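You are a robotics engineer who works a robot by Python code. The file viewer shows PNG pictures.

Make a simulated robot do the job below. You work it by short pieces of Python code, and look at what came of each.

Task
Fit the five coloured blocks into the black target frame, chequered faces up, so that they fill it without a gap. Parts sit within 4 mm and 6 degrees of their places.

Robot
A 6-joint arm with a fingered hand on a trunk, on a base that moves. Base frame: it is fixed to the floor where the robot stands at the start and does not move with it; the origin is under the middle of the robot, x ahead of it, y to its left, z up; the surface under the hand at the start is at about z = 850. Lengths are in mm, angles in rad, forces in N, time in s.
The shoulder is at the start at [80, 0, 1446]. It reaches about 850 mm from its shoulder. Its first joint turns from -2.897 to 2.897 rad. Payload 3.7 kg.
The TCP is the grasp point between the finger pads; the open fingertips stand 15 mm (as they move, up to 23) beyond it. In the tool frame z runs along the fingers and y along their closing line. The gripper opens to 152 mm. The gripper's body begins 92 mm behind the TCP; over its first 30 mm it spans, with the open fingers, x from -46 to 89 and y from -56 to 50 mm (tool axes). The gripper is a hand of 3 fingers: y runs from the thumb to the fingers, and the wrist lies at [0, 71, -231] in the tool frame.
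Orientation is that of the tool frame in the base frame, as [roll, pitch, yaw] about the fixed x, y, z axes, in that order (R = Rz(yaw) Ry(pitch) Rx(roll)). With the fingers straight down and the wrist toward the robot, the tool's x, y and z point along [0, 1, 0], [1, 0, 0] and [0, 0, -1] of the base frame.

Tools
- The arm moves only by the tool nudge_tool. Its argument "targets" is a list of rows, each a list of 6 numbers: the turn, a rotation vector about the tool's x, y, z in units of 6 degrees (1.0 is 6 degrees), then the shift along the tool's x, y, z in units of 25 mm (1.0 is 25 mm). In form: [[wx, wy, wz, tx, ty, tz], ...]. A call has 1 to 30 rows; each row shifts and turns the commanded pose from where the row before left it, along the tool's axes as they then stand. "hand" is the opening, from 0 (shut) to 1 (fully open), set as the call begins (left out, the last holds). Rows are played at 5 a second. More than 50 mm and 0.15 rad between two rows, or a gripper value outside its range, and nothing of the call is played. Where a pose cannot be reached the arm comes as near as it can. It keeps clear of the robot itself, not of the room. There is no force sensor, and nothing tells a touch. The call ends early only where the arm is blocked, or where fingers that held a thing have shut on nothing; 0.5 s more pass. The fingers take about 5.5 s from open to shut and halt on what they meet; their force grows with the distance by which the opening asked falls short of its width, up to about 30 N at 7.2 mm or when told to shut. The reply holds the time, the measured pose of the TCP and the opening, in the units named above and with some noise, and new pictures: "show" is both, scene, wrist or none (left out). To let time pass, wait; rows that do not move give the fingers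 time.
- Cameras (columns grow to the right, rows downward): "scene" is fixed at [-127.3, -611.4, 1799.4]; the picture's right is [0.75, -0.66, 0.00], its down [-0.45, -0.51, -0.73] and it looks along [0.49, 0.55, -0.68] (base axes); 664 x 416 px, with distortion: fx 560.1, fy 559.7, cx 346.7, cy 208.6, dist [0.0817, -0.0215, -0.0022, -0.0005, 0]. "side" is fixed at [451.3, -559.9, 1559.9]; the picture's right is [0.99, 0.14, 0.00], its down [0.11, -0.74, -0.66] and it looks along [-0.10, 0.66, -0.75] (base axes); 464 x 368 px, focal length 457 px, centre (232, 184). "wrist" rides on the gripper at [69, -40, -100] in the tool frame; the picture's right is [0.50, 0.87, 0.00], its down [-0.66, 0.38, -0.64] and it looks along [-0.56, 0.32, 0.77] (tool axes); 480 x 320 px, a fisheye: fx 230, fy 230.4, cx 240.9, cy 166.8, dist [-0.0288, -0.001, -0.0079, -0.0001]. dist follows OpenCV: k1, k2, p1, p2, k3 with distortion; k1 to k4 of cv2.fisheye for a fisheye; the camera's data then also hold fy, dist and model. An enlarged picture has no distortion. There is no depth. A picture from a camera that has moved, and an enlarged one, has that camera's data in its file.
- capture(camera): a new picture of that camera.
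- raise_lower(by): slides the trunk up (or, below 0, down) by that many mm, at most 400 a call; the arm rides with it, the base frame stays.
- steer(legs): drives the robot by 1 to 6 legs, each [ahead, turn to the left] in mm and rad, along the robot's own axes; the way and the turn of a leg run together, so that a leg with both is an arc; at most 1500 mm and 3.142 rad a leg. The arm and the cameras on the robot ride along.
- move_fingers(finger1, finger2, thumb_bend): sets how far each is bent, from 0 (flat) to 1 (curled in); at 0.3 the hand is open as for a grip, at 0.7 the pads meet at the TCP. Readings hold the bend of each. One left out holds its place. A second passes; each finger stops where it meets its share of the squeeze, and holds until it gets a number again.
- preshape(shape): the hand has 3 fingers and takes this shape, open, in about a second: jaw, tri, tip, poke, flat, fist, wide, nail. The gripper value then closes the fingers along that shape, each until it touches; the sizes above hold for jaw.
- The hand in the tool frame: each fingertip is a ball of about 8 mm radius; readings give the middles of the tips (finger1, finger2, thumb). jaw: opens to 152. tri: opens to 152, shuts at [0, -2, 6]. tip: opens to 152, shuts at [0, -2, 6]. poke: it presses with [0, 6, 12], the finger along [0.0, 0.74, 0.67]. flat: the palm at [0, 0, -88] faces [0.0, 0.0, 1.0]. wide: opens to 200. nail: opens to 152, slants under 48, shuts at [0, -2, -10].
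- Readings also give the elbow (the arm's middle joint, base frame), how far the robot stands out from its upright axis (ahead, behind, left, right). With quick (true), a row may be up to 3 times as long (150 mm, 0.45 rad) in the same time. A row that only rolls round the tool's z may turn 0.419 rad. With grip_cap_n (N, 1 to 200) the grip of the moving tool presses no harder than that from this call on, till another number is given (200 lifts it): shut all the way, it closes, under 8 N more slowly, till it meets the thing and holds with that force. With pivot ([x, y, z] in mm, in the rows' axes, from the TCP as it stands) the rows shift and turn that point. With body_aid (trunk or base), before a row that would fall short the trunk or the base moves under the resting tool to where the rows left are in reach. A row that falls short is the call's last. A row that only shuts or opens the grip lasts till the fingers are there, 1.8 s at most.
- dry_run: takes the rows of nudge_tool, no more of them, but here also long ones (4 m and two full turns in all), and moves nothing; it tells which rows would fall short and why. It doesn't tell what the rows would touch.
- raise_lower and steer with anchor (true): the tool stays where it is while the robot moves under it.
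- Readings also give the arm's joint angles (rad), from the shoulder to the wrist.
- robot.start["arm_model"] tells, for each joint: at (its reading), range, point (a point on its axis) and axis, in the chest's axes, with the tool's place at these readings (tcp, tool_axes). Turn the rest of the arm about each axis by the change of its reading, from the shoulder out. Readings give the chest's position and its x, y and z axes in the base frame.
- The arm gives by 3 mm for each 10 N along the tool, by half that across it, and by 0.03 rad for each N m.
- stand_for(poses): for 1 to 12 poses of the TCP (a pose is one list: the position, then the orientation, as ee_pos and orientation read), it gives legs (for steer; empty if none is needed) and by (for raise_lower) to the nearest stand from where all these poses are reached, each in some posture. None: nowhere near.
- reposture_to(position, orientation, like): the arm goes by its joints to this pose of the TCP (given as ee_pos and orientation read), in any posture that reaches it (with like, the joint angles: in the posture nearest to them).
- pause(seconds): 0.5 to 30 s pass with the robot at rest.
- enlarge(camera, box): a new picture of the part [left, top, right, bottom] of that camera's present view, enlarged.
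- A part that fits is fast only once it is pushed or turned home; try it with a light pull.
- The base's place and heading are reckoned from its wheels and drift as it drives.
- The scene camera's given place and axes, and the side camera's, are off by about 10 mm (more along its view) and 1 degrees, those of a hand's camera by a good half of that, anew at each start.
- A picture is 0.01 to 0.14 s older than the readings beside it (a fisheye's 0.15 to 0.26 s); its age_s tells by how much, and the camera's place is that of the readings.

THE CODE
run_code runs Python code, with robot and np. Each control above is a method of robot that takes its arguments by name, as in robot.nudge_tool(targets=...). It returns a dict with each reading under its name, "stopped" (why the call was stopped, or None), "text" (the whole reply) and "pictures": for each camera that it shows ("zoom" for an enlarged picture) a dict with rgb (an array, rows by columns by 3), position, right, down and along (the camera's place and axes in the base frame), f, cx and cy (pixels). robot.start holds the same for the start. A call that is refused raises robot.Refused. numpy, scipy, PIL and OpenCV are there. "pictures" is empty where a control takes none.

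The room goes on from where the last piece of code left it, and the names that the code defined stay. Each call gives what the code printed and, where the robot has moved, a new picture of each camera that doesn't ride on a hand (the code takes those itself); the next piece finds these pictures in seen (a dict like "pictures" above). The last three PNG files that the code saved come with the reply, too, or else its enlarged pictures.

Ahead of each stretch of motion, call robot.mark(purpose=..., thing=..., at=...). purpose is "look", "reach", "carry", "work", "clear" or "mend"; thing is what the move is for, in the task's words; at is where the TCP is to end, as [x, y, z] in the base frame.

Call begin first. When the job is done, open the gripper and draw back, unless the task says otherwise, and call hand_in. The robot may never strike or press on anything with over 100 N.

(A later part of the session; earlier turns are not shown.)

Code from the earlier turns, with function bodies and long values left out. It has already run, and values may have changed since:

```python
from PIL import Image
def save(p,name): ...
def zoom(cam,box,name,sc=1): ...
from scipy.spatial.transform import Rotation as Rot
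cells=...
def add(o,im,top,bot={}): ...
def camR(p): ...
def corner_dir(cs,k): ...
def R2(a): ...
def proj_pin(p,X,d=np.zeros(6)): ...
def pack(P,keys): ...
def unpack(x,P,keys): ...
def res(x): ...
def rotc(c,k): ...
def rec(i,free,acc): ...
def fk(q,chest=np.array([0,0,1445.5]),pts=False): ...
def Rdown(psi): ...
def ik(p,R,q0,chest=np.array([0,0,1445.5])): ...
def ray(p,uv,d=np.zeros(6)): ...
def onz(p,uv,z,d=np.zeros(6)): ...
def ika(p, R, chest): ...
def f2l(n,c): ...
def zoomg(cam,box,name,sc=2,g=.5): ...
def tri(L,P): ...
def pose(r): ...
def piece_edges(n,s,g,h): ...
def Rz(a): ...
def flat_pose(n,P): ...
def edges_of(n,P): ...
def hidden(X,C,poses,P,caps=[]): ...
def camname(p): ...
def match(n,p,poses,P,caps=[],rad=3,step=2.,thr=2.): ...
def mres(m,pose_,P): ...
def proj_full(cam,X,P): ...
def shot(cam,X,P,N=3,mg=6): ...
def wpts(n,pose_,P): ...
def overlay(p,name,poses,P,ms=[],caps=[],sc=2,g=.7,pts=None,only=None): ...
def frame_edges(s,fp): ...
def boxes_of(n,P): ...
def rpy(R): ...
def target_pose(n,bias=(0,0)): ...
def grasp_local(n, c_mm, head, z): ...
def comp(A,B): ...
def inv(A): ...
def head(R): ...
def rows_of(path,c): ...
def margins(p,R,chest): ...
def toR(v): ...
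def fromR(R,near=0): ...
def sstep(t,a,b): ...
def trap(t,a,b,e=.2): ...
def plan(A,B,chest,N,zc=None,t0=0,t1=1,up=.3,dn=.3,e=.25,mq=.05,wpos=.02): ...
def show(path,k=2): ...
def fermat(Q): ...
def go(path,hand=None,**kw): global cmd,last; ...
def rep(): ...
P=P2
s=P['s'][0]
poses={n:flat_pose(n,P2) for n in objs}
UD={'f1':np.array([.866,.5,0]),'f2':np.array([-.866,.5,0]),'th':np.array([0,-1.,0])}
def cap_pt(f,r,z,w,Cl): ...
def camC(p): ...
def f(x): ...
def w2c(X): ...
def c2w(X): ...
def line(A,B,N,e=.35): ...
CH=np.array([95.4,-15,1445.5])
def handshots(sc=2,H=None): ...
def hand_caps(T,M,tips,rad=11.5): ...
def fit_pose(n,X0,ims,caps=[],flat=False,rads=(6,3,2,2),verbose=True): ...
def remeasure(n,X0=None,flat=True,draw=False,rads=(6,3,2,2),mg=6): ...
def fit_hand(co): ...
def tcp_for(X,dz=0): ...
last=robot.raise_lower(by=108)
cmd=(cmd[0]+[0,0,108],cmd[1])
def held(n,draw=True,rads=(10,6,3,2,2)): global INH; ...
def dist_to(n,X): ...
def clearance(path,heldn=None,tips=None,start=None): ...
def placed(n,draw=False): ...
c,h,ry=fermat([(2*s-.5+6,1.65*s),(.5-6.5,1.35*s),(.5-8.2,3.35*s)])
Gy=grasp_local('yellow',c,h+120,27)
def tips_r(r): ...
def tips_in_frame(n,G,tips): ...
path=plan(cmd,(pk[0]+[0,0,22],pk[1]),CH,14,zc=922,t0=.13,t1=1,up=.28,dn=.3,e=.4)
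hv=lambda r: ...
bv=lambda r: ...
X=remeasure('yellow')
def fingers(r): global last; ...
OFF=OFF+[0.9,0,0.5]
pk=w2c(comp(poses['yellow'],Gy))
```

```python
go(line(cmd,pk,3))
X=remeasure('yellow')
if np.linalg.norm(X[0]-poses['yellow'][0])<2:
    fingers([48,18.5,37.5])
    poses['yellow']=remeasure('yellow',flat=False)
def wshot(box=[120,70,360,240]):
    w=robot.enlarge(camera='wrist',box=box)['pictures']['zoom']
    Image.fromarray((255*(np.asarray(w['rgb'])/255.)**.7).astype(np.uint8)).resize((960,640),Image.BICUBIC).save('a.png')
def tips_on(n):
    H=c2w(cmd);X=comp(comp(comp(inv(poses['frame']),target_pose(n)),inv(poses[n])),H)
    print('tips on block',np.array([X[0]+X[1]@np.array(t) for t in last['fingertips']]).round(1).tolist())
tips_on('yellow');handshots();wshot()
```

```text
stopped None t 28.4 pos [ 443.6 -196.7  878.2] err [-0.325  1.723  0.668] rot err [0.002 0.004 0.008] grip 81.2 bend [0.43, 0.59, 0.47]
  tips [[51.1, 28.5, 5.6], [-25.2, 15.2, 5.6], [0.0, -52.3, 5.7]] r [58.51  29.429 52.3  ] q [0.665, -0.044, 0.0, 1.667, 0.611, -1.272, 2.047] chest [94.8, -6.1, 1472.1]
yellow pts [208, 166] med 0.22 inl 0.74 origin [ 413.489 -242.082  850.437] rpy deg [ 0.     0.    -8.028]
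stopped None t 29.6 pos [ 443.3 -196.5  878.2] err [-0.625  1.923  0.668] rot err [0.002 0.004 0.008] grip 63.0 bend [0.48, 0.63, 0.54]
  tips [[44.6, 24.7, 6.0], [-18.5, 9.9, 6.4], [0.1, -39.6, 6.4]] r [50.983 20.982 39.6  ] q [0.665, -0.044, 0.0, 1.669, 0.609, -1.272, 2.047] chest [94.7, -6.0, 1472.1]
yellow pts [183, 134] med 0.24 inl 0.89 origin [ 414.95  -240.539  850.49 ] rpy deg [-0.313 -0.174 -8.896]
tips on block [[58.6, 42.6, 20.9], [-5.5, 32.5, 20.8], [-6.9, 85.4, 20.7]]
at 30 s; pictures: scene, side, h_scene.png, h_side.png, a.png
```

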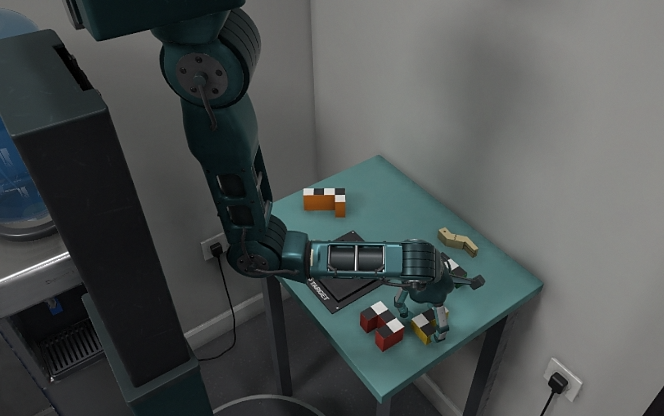

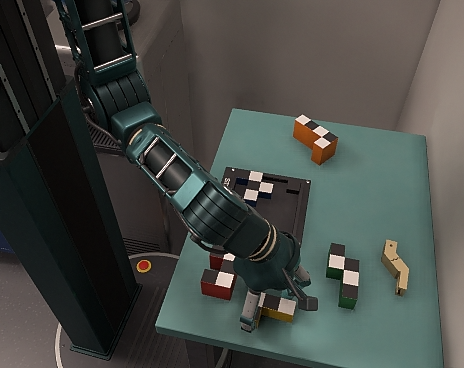

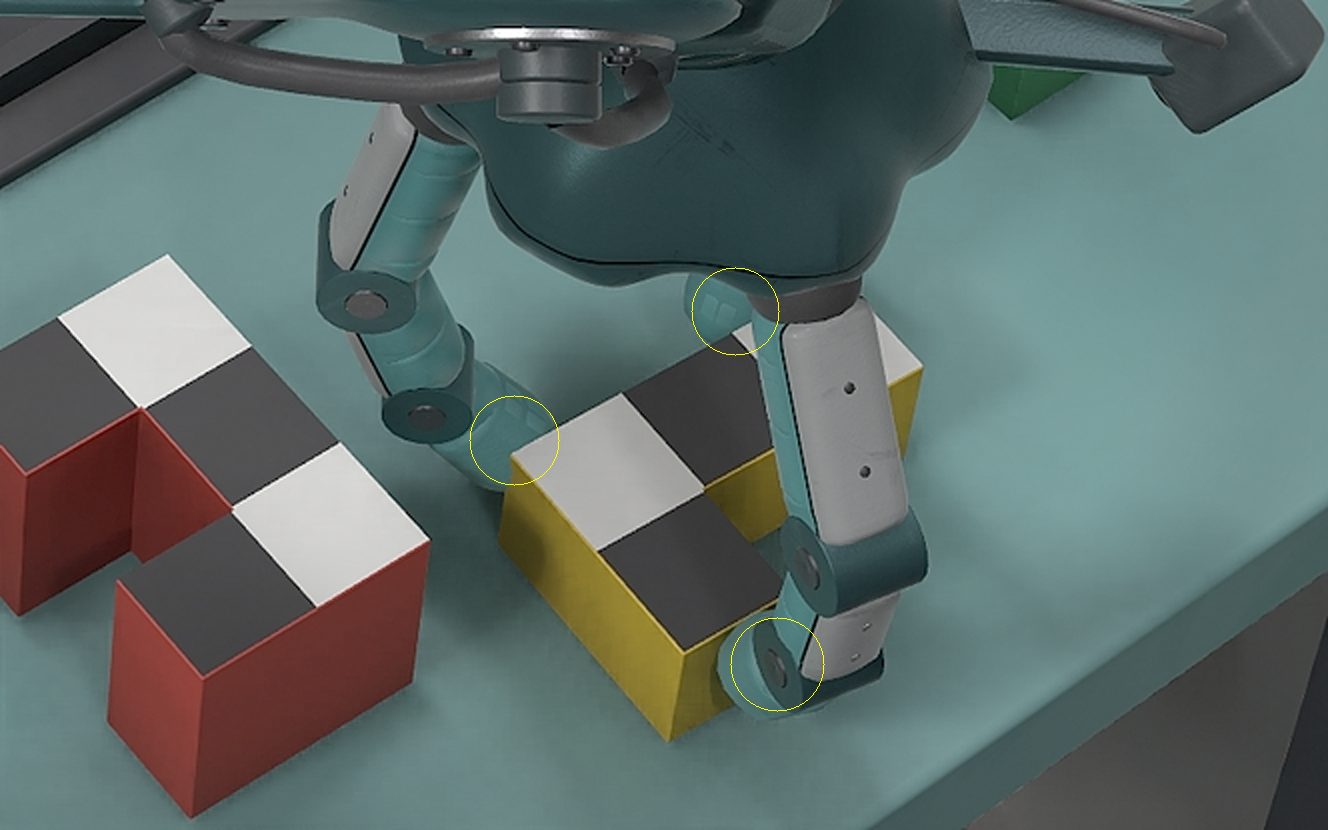

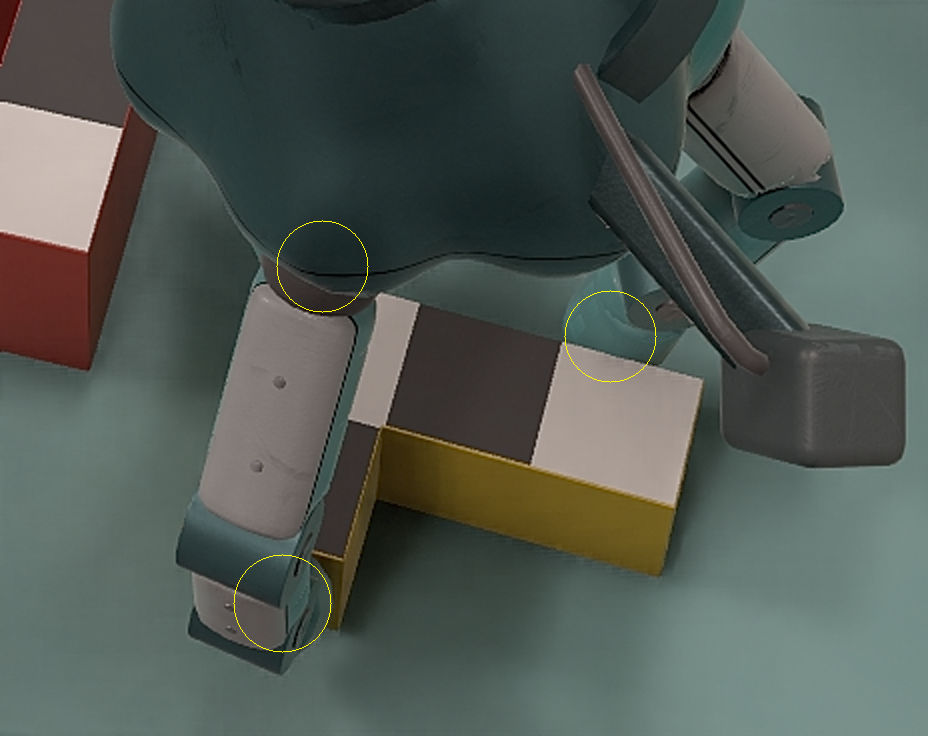

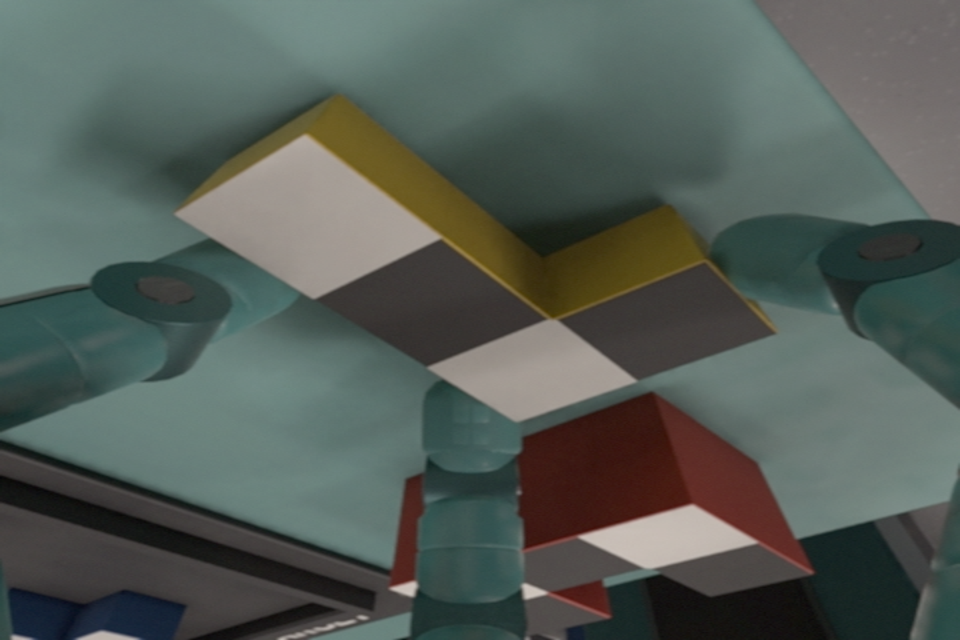

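```python
def flatten(n): 
    cl=np.r_[(np.mean(cells[n],0)+.5)*s,P[n][3]];c=poses[n][0]+poses[n][1]@cl;R=Rz(rpy(poses[n][1])[2])
    poses[n]=(np.r_[(c-R@cl)[:2],poses['frame'][0][2]],R)
flatten('blue')
tgt=target_pose('yellow',(-.3,.3));INH=comp(inv(c2w(cmd)),poses['yellow'])
robot.mark(purpose='carry',thing='yellow block',at=[float(x) for x in tcp_for(tgt)[0]])
go(line(cmd,(cmd[0]+[2,0,24],cmd[1]),3));held('yellow');tips_on('yellow')
print([(d,round(float(ika(*tcp_for(tgt,d),CH)[1]),3)) for d in(0,10,15,20,25)])
```

```text
stopped None t 30.6 pos [ 444.7 -198.2  903. ] err [-1.225  0.223  1.468] rot err [0.002 0.004 0.008] grip 62.8 bend [0.48, 0.63, 0.54]
  tips [[43.8, 24.9, 5.9], [-18.5, 9.9, 6.4], [0.1, -39.6, 6.4]] r [50.383 20.982 39.6  ] q [0.663, -0.044, 0.0, 1.759, 0.595, -1.349, 2.103] chest [94.8, -6.0, 1472.1]
yellow pts [186, 142] med 0.25 inl 0.89 origin [ 416.018 -240.963  874.826] rpy deg [-0.281  0.178 -8.726]
  vs predicted [-1.013 -0.315  0.155] [0.085 0.343 0.17 ]
  vs target (frame axes) [  91.349 -220.128   19.271] [ -0.371  -0.038 -93.876]
tips on block [[57.4, 42.8, 20.7], [-6.0, 33.4, 20.5], [-7.3, 86.3, 20.7]]
[(0, 0.073), (10, 0.043), (15, 0.028), (20, 0.014), (25, -0.001)]
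at 31 s; pictures: scene, side, m_scene.png, m_side.png
```

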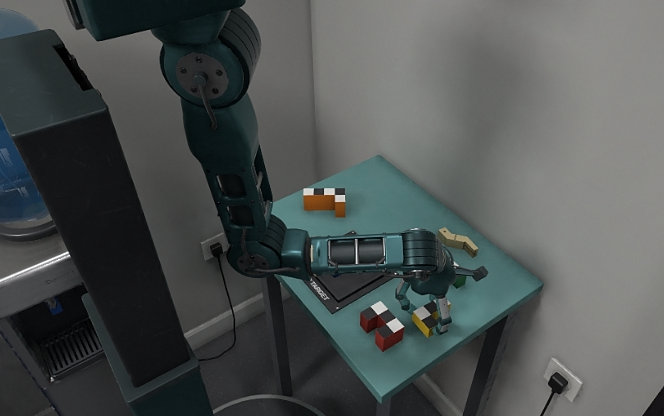

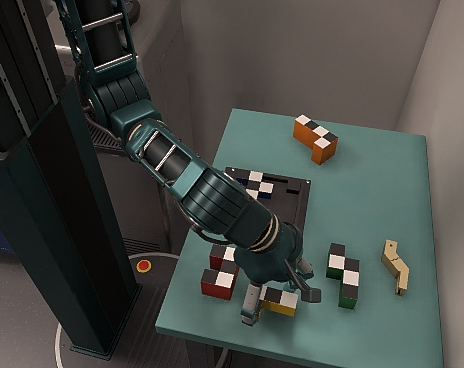

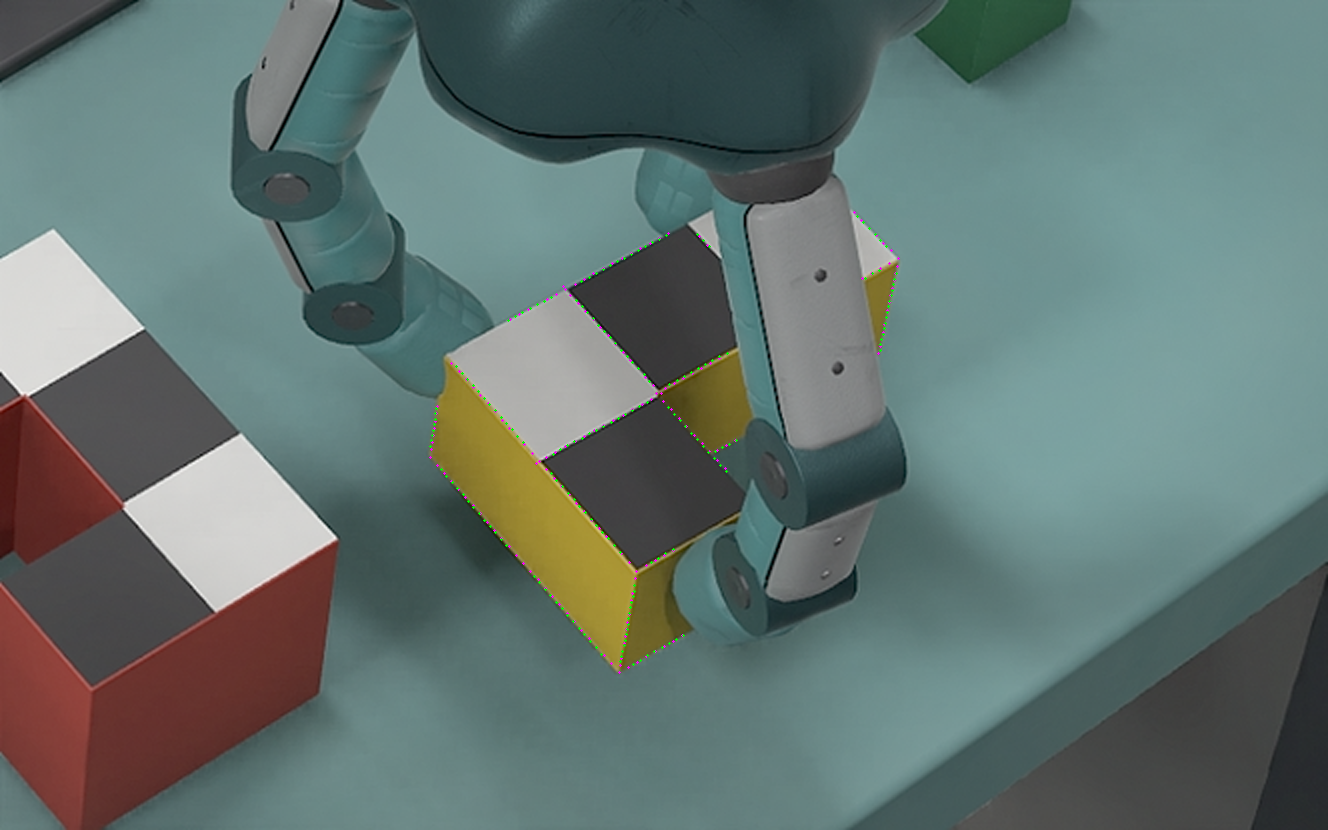

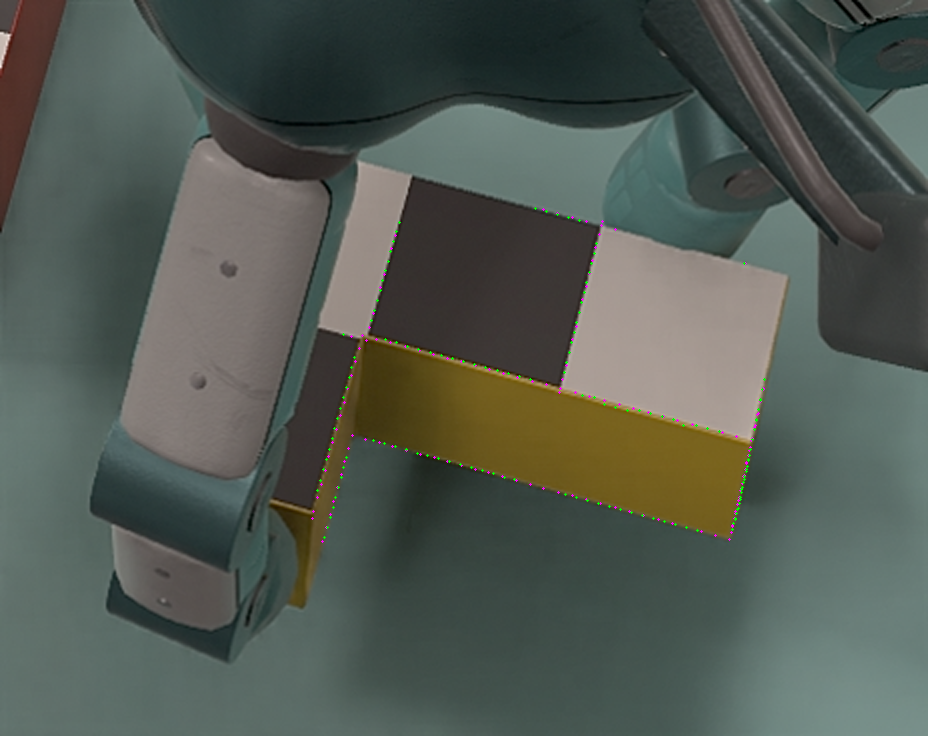

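```python
Bh=tcp_for(target_pose('yellow',(-3,-4.5)),14)
path=plan(cmd,Bh,CH,19,zc=931,t0=.03,t1=.9,up=.25,dn=.4,e=.3,mq=.03);show(path)
cl=clearance(path,'yellow');dr=robot.dry_run(targets=rows_of(path+[tcp_for(tgt)],cmd))['text'];print(dr)
if dr.startswith('every') and cl['h-red']>6 and cl['h-blue']>3 and cl['red']>4:
    go(path);held('yellow')
```

```text
plan: q5 margin 0.000 reach 163 tilt 6.2 dev 18 step 24mm 0.147rad
[ 446. -198.  905.] [-167.    0.   -0.]
[ 442. -189.  922.] [-162.    0.   -0.]
[ 432. -164.  931.] [-151.    0.   -0.]
[ 418. -130.  931.] [-135.    0.    0.]
[404. -91. 931.] [-119.   -0.   -1.]
[391. -49. 931.] [-102.   -2.   -2.]
[378.  -8. 927.] [-87.  -4.  -5.]
[368.   2. 915.] [-77.  -1.  -2.]
[365.   3. 902.] [-73.   0.   0.]
[365.   3. 896.] [-73.   0.   0.]
clearance {'table': 30.1, 'red': 20.3, 'blue': 11.8, 'frame': 15.4, 'h-table': 18.9, 'h-red': 9.8, 'h-blue': 3.6, 'h-frame': 4.1}
every row is in reach
fingertips at the last pose, as now bent (base frame): [[415.0, -3.0, 878.0], [352.0, -6.0, 877.0], [355.0, 46.0, 878.0]]
stopped None t 34.7 pos [363.9   3.3 898. ] err [-0.617  0.217  1.707] rot err [0.002 0.006 0.004] grip 62.8 bend [0.48, 0.63, 0.54]
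  tips [[43.8, 24.9, 5.9], [-18.5, 9.9, 6.4], [0.1, -39.6, 6.4]] r [50.383 20.982 39.6  ] q [0.113, -0.239, 0.0, 1.927, 0.66, -2.0, 1.229] chest [95.0, -6.0, 1472.1]
yellow pts [119, 200] med 0.18 inl 0.88 origin [406.581 -25.722 869.748] rpy deg [ 0.297  0.26  84.709]
  vs predicted [-0.088  0.869  0.473] [-0.233  0.319 -0.443]
  vs target (frame axes) [-2.861 -3.942 14.473] [-0.233  0.319 -0.443]
at 35 s; pictures: scene, side, m_scene.png, m_side.png
```

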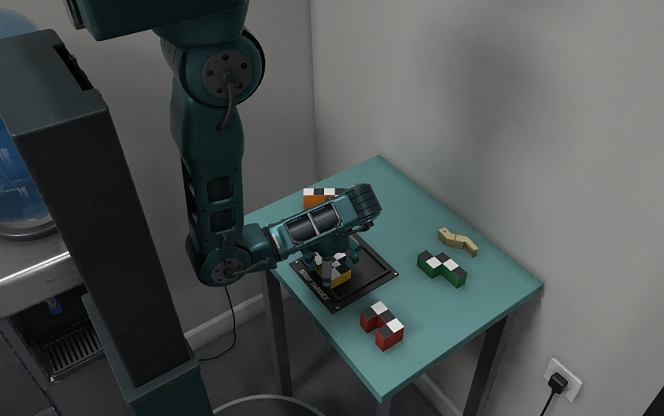

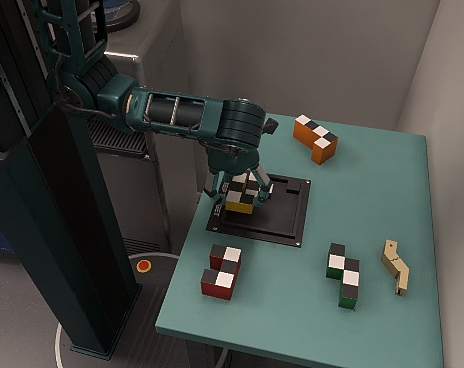

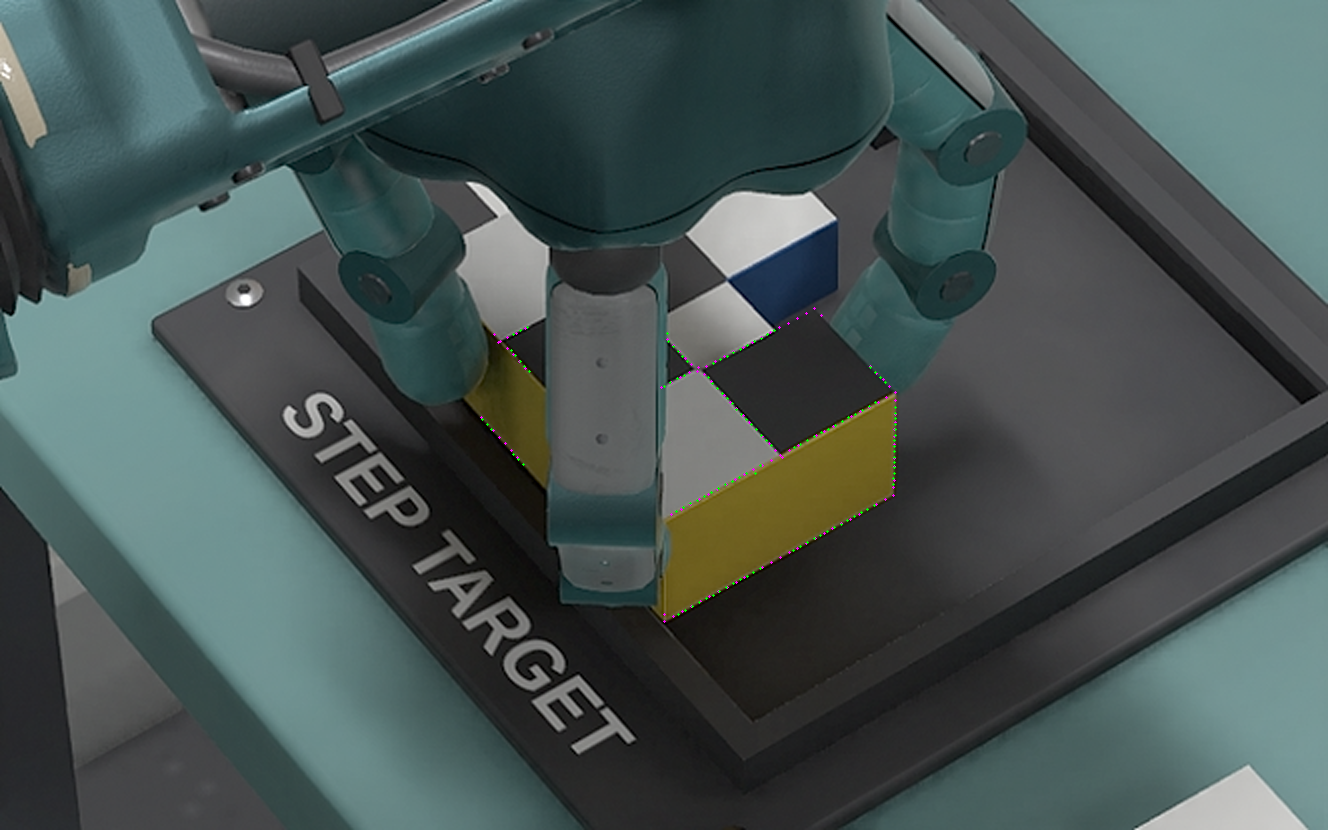

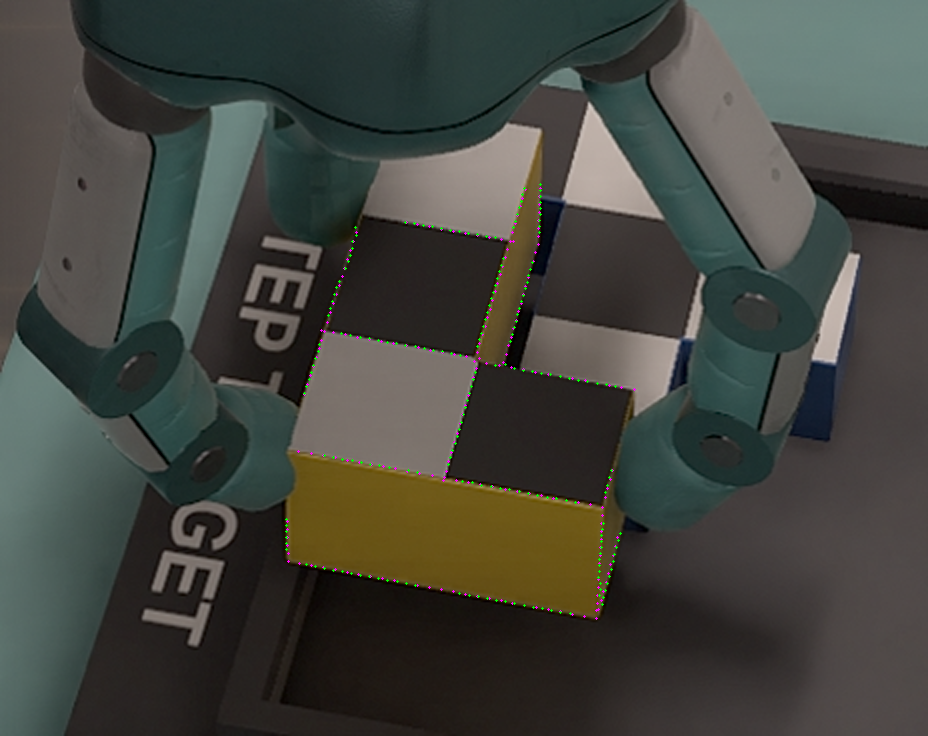

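```python
tgt=target_pose('yellow',(0.1,.6))
path=[tcp_for(target_pose('yellow',(-1.5,-1.5)),13.5),tcp_for(target_pose('yellow',(.3,.3)),12),tcp_for(target_pose('yellow',(.3,.5)),9.5),tcp_for(tgt,6),tcp_for(tgt,4)]
go(path);held('yellow');
```

```text
stopped None t 35.9 pos [367.    7.5 886.9] err [-1.045  0.671  1.186] rot err [0.003 0.005 0.002] grip 62.8 bend [0.48, 0.63, 0.54]
  tips [[43.8, 24.9, 5.9], [-18.5, 9.9, 6.4], [0.1, -39.6, 6.4]] r [50.383 20.982 39.6  ] q [0.101, -0.232, 0.0, 1.878, 0.656, -1.962, 1.203] chest [94.9, -6.0, 1472.1]
yellow pts [117, 176] med 0.14 inl 0.91 origin [410.724 -22.107 859.15 ] rpy deg [ 0.167 -0.181 85.408]
  vs predicted [ 0.108 -0.696  0.051] [0.194 0.151 0.257]
  vs target (frame axes) [ 0.166 -0.684  4.051] [0.194 0.151 0.257]
at 36 s; pictures: scene, side, m_scene.png, m_side.png
```

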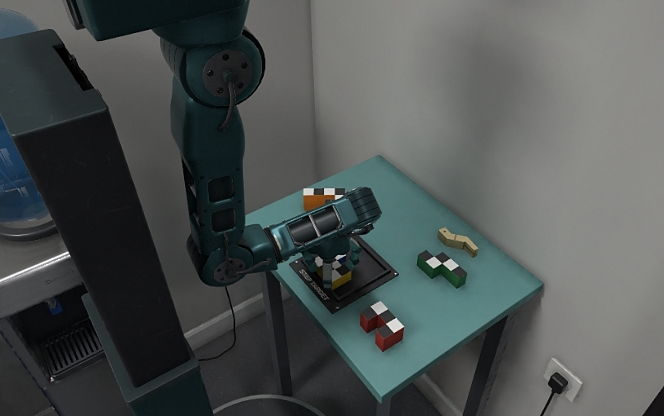

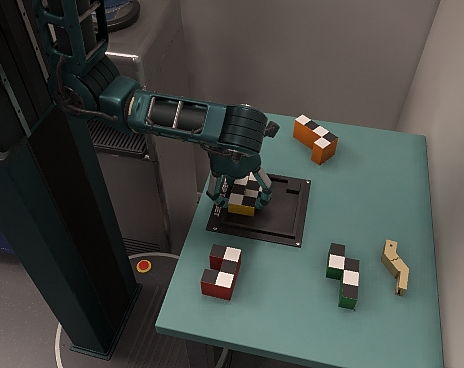

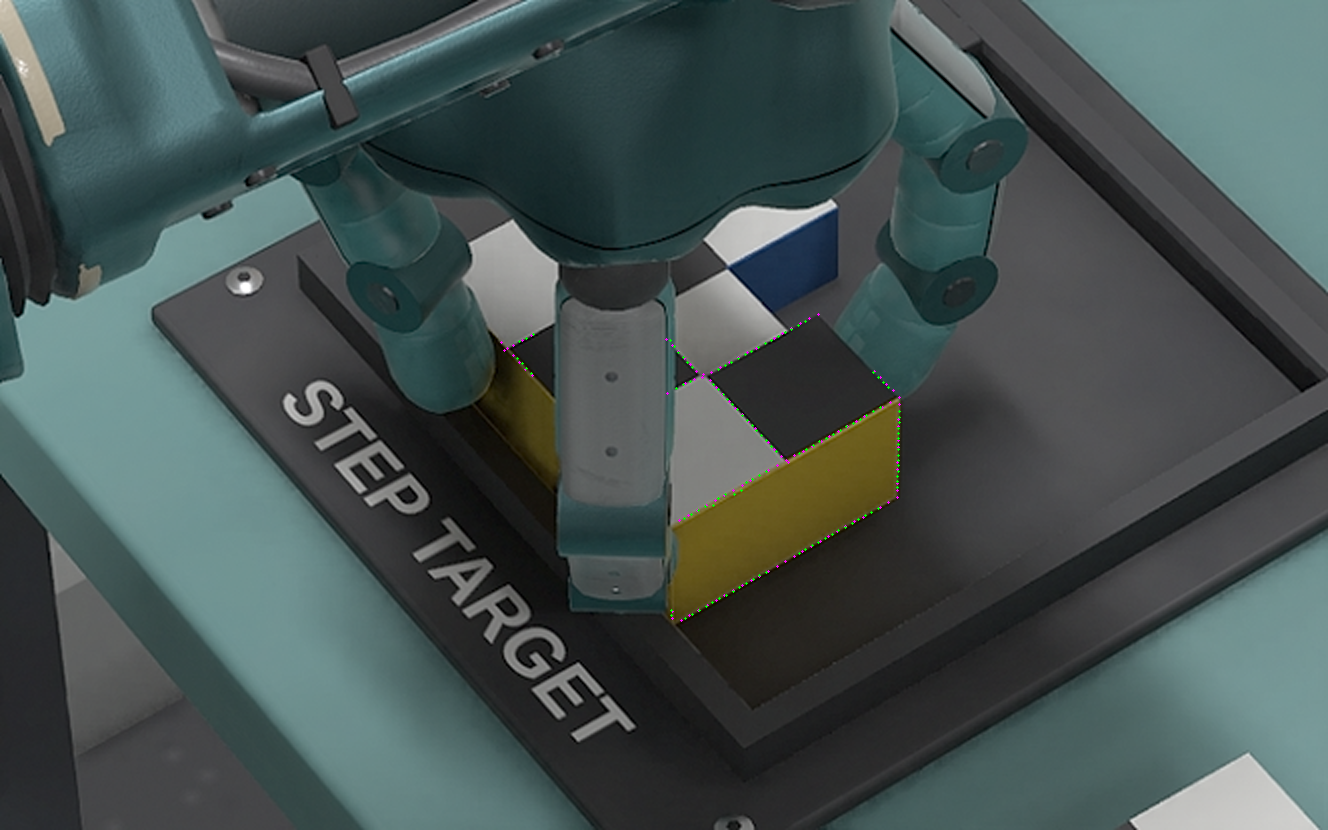

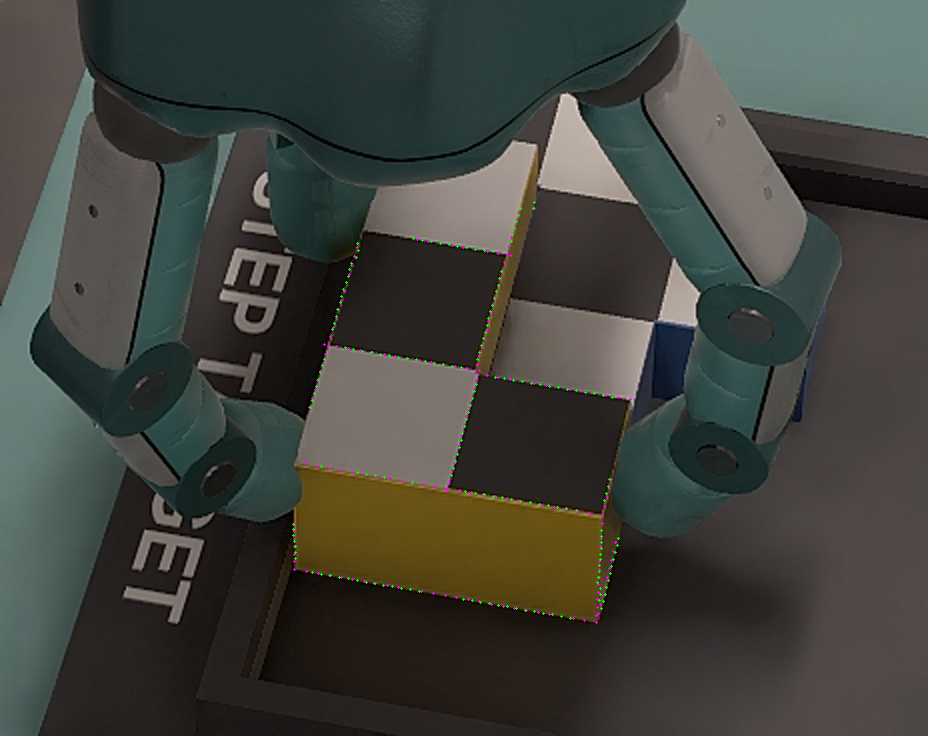

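```python
tgt=target_pose('yellow',(-.35,1.2))
go(line(cmd,tcp_for(tgt,-.3),2));X=held('yellow',draw=False)
if X[0][2]-tgt[0][2]<1:
    robot.mark(purpose='clear',thing='yellow block',at=[float(x) for x in cmd[0]+[0,0,25]])
    fingers([57,25,47]);placed('yellow',True)
```

```text
stopped None t 36.6 pos [366.2  10.  884.1] err [-1.234  1.693  2.744] rot err [0.002 0.003 0.009] grip 62.8 bend [0.48, 0.63, 0.54]
  tips [[43.8, 24.9, 5.9], [-18.5, 9.9, 6.4], [0.1, -39.6, 6.4]] r [50.383 20.982 39.6  ] q [0.094, -0.239, 0.0, 1.871, 0.651, -1.941, 1.196] chest [95.0, -6.0, 1472.2]
yellow pts [115, 175] med 0.15 inl 0.91 origin [409.533 -20.946 855.612] rpy deg [ 0.109  0.229 85.236]
  vs predicted [-0.582 -0.082  0.548] [-0.219  0.128  0.085]
  vs target (frame axes) [-0.573 -0.131  0.248] [-0.219  0.128  0.085]
stopped None t 37.6 pos [366.1  10.1 884.1] err [-1.334  1.793  2.744] rot err [0.    0.001 0.008] grip 77.3 bend [0.44, 0.6, 0.49]
  tips [[50.7, 29.6, 5.9], [-23.4, 13.5, 7.0], [0.2, -47.8, 6.1]] r [58.708 27.015 47.8  ] q [0.093, -0.241, 0.0, 1.873, 0.649, -1.939, 1.197] chest [94.8, -6.0, 1472.1]
yellow pts [135, 211] med 0.23 inl 0.88 origin [410.367 -21.49  855.679] rpy deg [-0.056  0.231 85.782]
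  off nominal [-0.351  0.288  0.222] [-0.234 -0.038  0.63 ]
at 38 s; pictures: scene, side, m_scene.png, m_side.png
```

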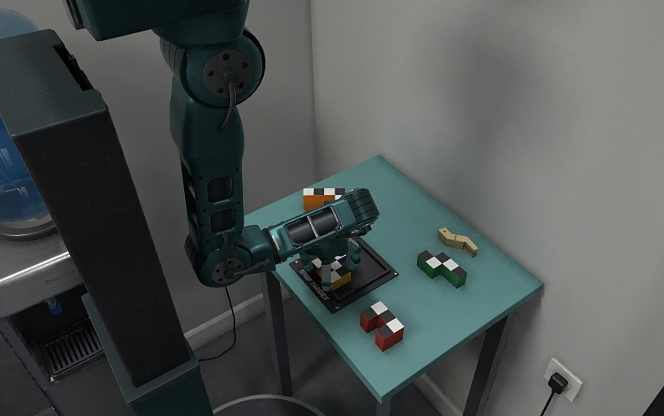

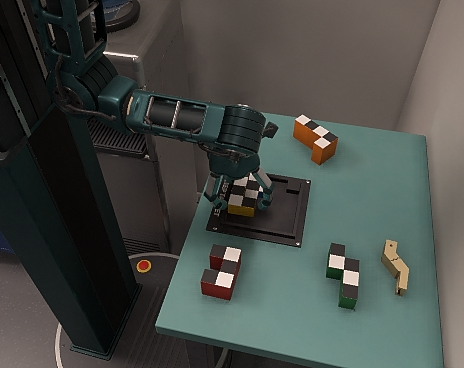

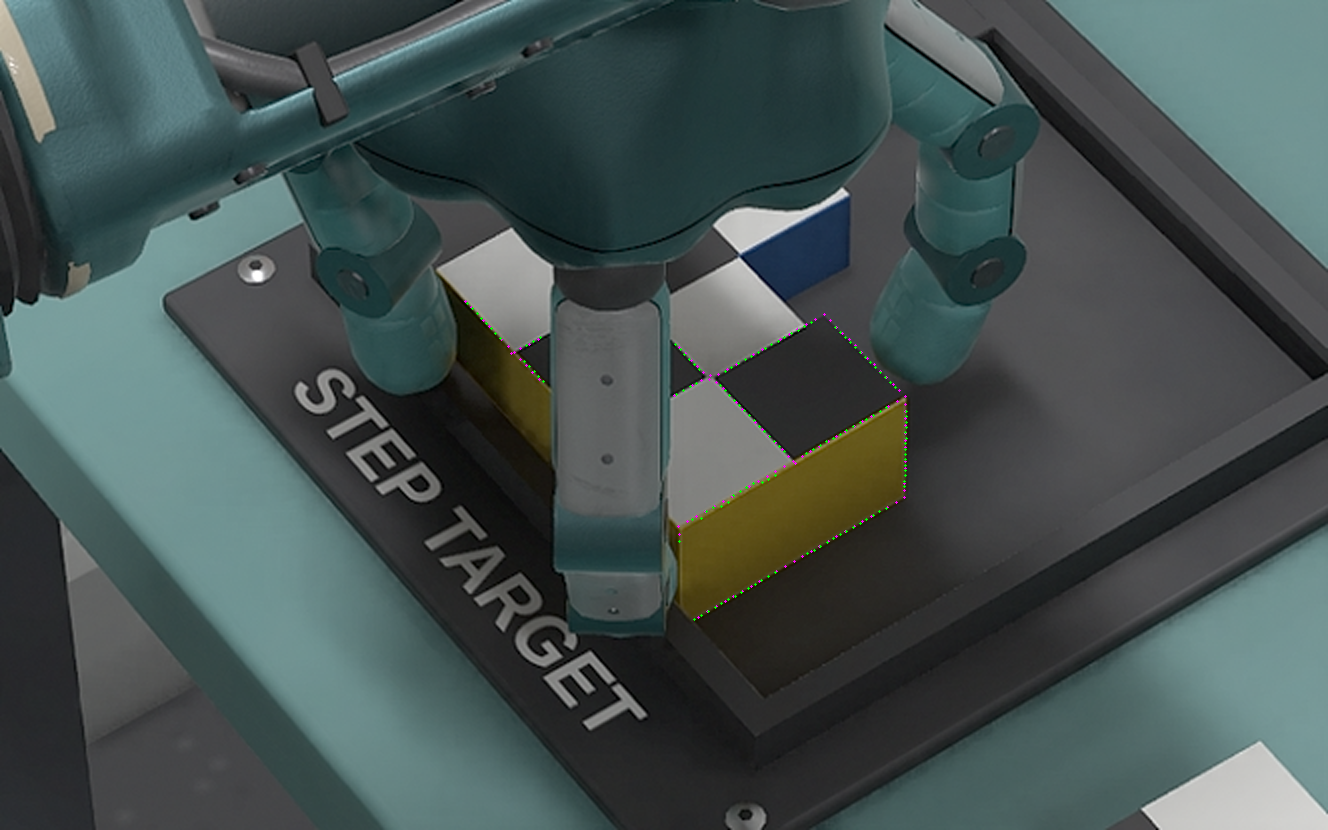

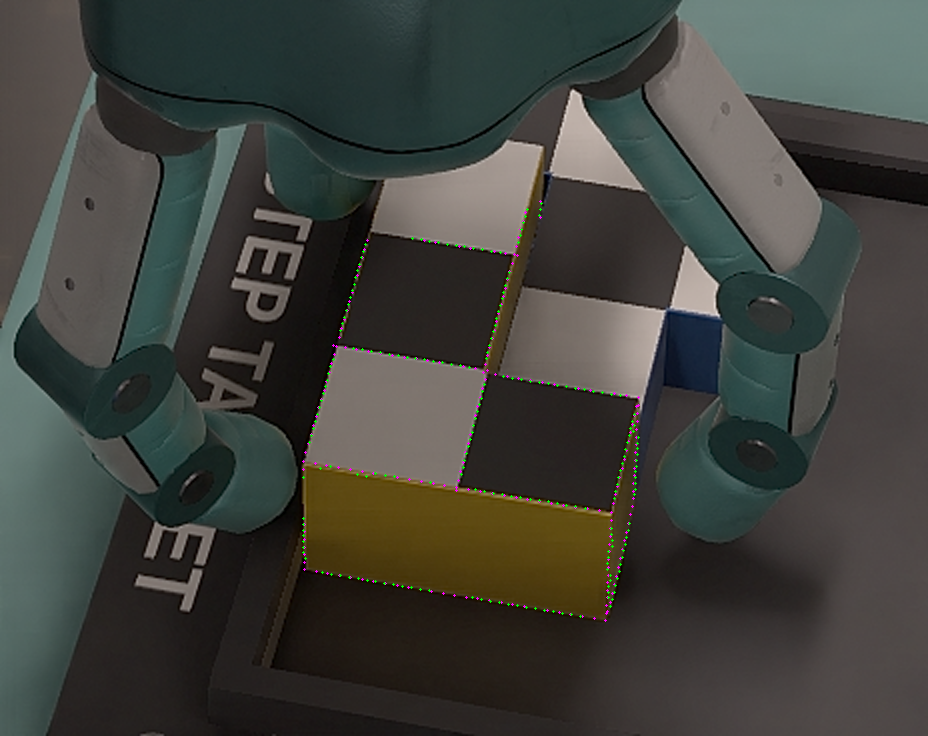

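```python
flatten('yellow');poses['green']=remeasure('green')
c,h,rg=fermat([(2.62*s,.5-6),(2.37*s,2*s-.5+6.5),(3.68*s,2*s-.5+7.8)]);print(c,h,rg)
Gg=grasp_local('green',c,h+120,35.5);print(tips_in_frame('green',Gg,tips_r(rg)))
OFF=np.array([-.4,-2.2,-.2])
pk=w2c(comp(poses['green'],Gg));print(pk[0],head(pk[1]),[(d,round(float(ika(pk[0]+[0,0,d],pk[1],CH)[1]),3)) for d in(0,10,20,30)])
pl=w2c(comp(target_pose('green'),Gg));print(pl[0],head(pl[1]),ika(*pl,CH))
clearance([pl],tips=tips_r(rg),start=pl);clearance([pl],tips=tips_r(rg+7),start=pl)
up1=(cmd[0]+[0,0,7],cmd[1]);up2=(cmd[0]+[0,0,19],Rot.from_rotvec([-.01,-.02,0]).as_matrix()@cmd[1])
path=[up1,up2]+plan(up2,(pk[0]+[0,0,21],pk[1]),CH,10,zc=912,up=.2,dn=.3,e=.4,mq=.04);show(path,1)
cl=clearance(path);dr=robot.dry_run(targets=rows_of(path+[pk],cmd))['text'];print(dr)
```

```text
green pts [381, 371] med 0.18 inl 0.92 origin [ 545.28  -184.889  850.437] rpy deg [ 0.     0.    -4.926]
[73.345 49.195] 84.27097565477666 [54.97  14.736 24.097]
[[67.857 -5.499 29.5  ]
 [61.383 57.8   29.5  ]
 [95.312 59.1   29.5  ]]
[ 554.574 -109.838  886.137] -70.88404906879221 [(0, 0.093), (10, 0.055), (20, 0.019), (30, -0.016)]
[434.147   1.457 890.996] -160.8069340870221 (array([ 0.037, -0.314,  0.   ,  1.954,  0.284, -0.993,  2.694]), np.float64(0.30771918217624616))
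clearance {'table': 25.1, 'yellow': 2.2, 'blue': 4.6, 'frame': 10.3}
clearance {'table': 25.1, 'yellow': 1.8, 'blue': 1.4, 'frame': 10.9}
plan: q5 margin 0.015 reach 59 tilt 7.5 dev 26 step 45mm 0.052rad
[367.   8. 888.] [-73.   0.  -0.]
[367.   8. 900.] [-73.  -0.  -2.]
[371.   8. 906.] [-73.  -1.  -2.]
[384.   6. 912.] [-73.  -2.  -4.]
[405.  -1. 912.] [-73.  -3.  -5.]
[436. -15. 912.] [-72.  -3.  -6.]
[475. -34. 912.] [-72.  -4.  -7.]
[514. -55. 912.] [-72.  -4.  -6.]
[545. -76. 912.] [-71.  -4.  -6.]
[555. -93. 911.] [-71.  -2.  -3.]
[ 555. -106.  908.] [-71.  -1.  -1.]
[ 555. -110.  907.] [-71.   0.  -0.]
clearance {'table': 17.8, 'yellow': 1.5, 'green': 8.3, 'blue': 6.5, 'frame': 3.3}
every row is in reach
fingertips at the last pose, as now bent (base frame): [[612.0, -119.0, 881.0], [537.0, -128.0, 880.0], [538.0, -63.0, 881.0]]
at 38 s; pictures: scene, side, 402_zoom.png, 403_zoom.png, 404_zoom.png
```

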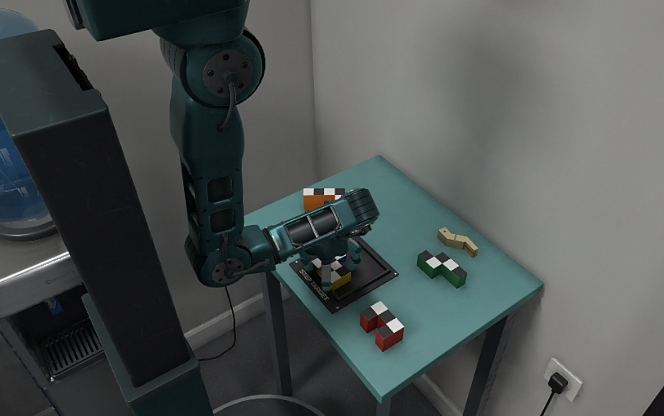

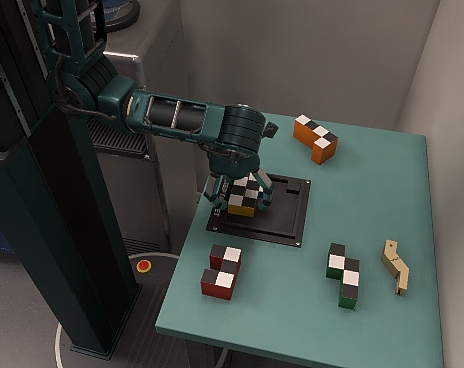

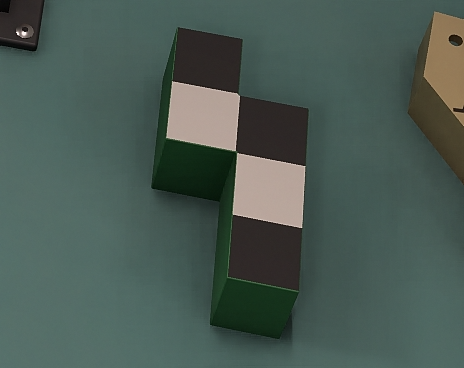

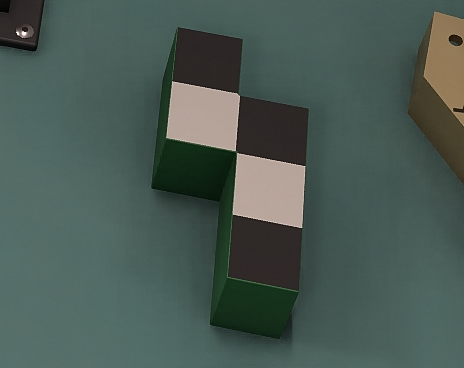

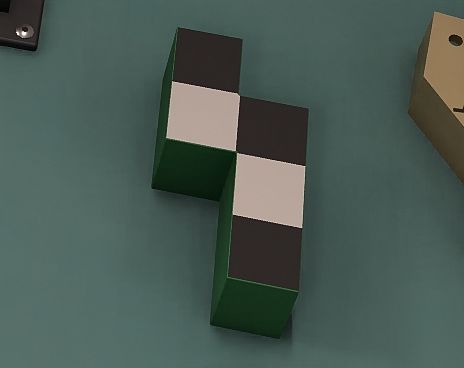

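```python
up1=(cmd[0]+[0,0,7],cmd[1]);up2=(cmd[0]+[0,0,21],Rot.from_rotvec([-.012,-.025,0]).as_matrix()@cmd[1])
path=[up1,up2]+plan(up2,(pk[0]+[0,0,20],pk[1]),CH,11,zc=916,up=.2,dn=.3,e=.4,mq=.04)
cl=clearance(path[2:],start=up2);dr=robot.dry_run(targets=rows_of(path+[pk],cmd))['text'];print(dr)
if dr.startswith('every'):
    robot.mark(purpose='reach',thing='green block',at=[float(x) for x in pk[0]])
    go(path)
    placed('yellow');placed('blue');flatten('yellow');flatten('blue')
    X=remeasure('green');print(X[0]-poses['green'][0]);handshots()
```

```text
plan: q5 margin 0.018 reach 59 tilt 8.3 dev 29 step 42mm 0.053rad
clearance {'table': 38.0, 'yellow': 7.7, 'green': 7.4, 'blue': 17.4, 'frame': 23.2}
every row is in reach
fingertips at the last pose, as now bent (base frame): [[612.0, -119.0, 881.0], [537.0, -128.0, 880.0], [538.0, -63.0, 881.0]]
stopped None t 40.5 pos [ 553.9 -108.1  906.8] err [-0.674  1.738  0.663] rot err [0.007 0.004 0.005] grip 77.2 bend [0.44, 0.61, 0.49]
  tips [[50.3, 28.6, 6.3], [-23.4, 13.5, 7.0], [0.2, -47.8, 6.1]] r [57.862 27.015 47.8  ] q [0.265, 0.426, 0.0, 1.129, 0.567, -1.998, 0.97] chest [94.8, -6.3, 1472.2]
yellow pts [241, 263] med 0.22 inl 0.85 origin [410.406 -21.414 855.677] rpy deg [-0.279  0.112 85.695]
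  off nominal [-0.27   0.416  0.16 ] [-0.134 -0.269  0.544]
blue pts [193, 250] med 0.13 inl 0.9 origin [444.38   79.768 855.45 ] rpy deg [  0.013   0.085 175.341]
  off nominal [-0.454  0.689  0.105] [-0.02  -0.084  0.189]
green pts [306, 366] med 0.2 inl 0.98 origin [ 545.341 -184.872  850.437] rpy deg [ 0.     0.    -4.903]
[0.06  0.017 0.   ]
at 41 s; pictures: scene, side, h_scene.png, h_side.png
```

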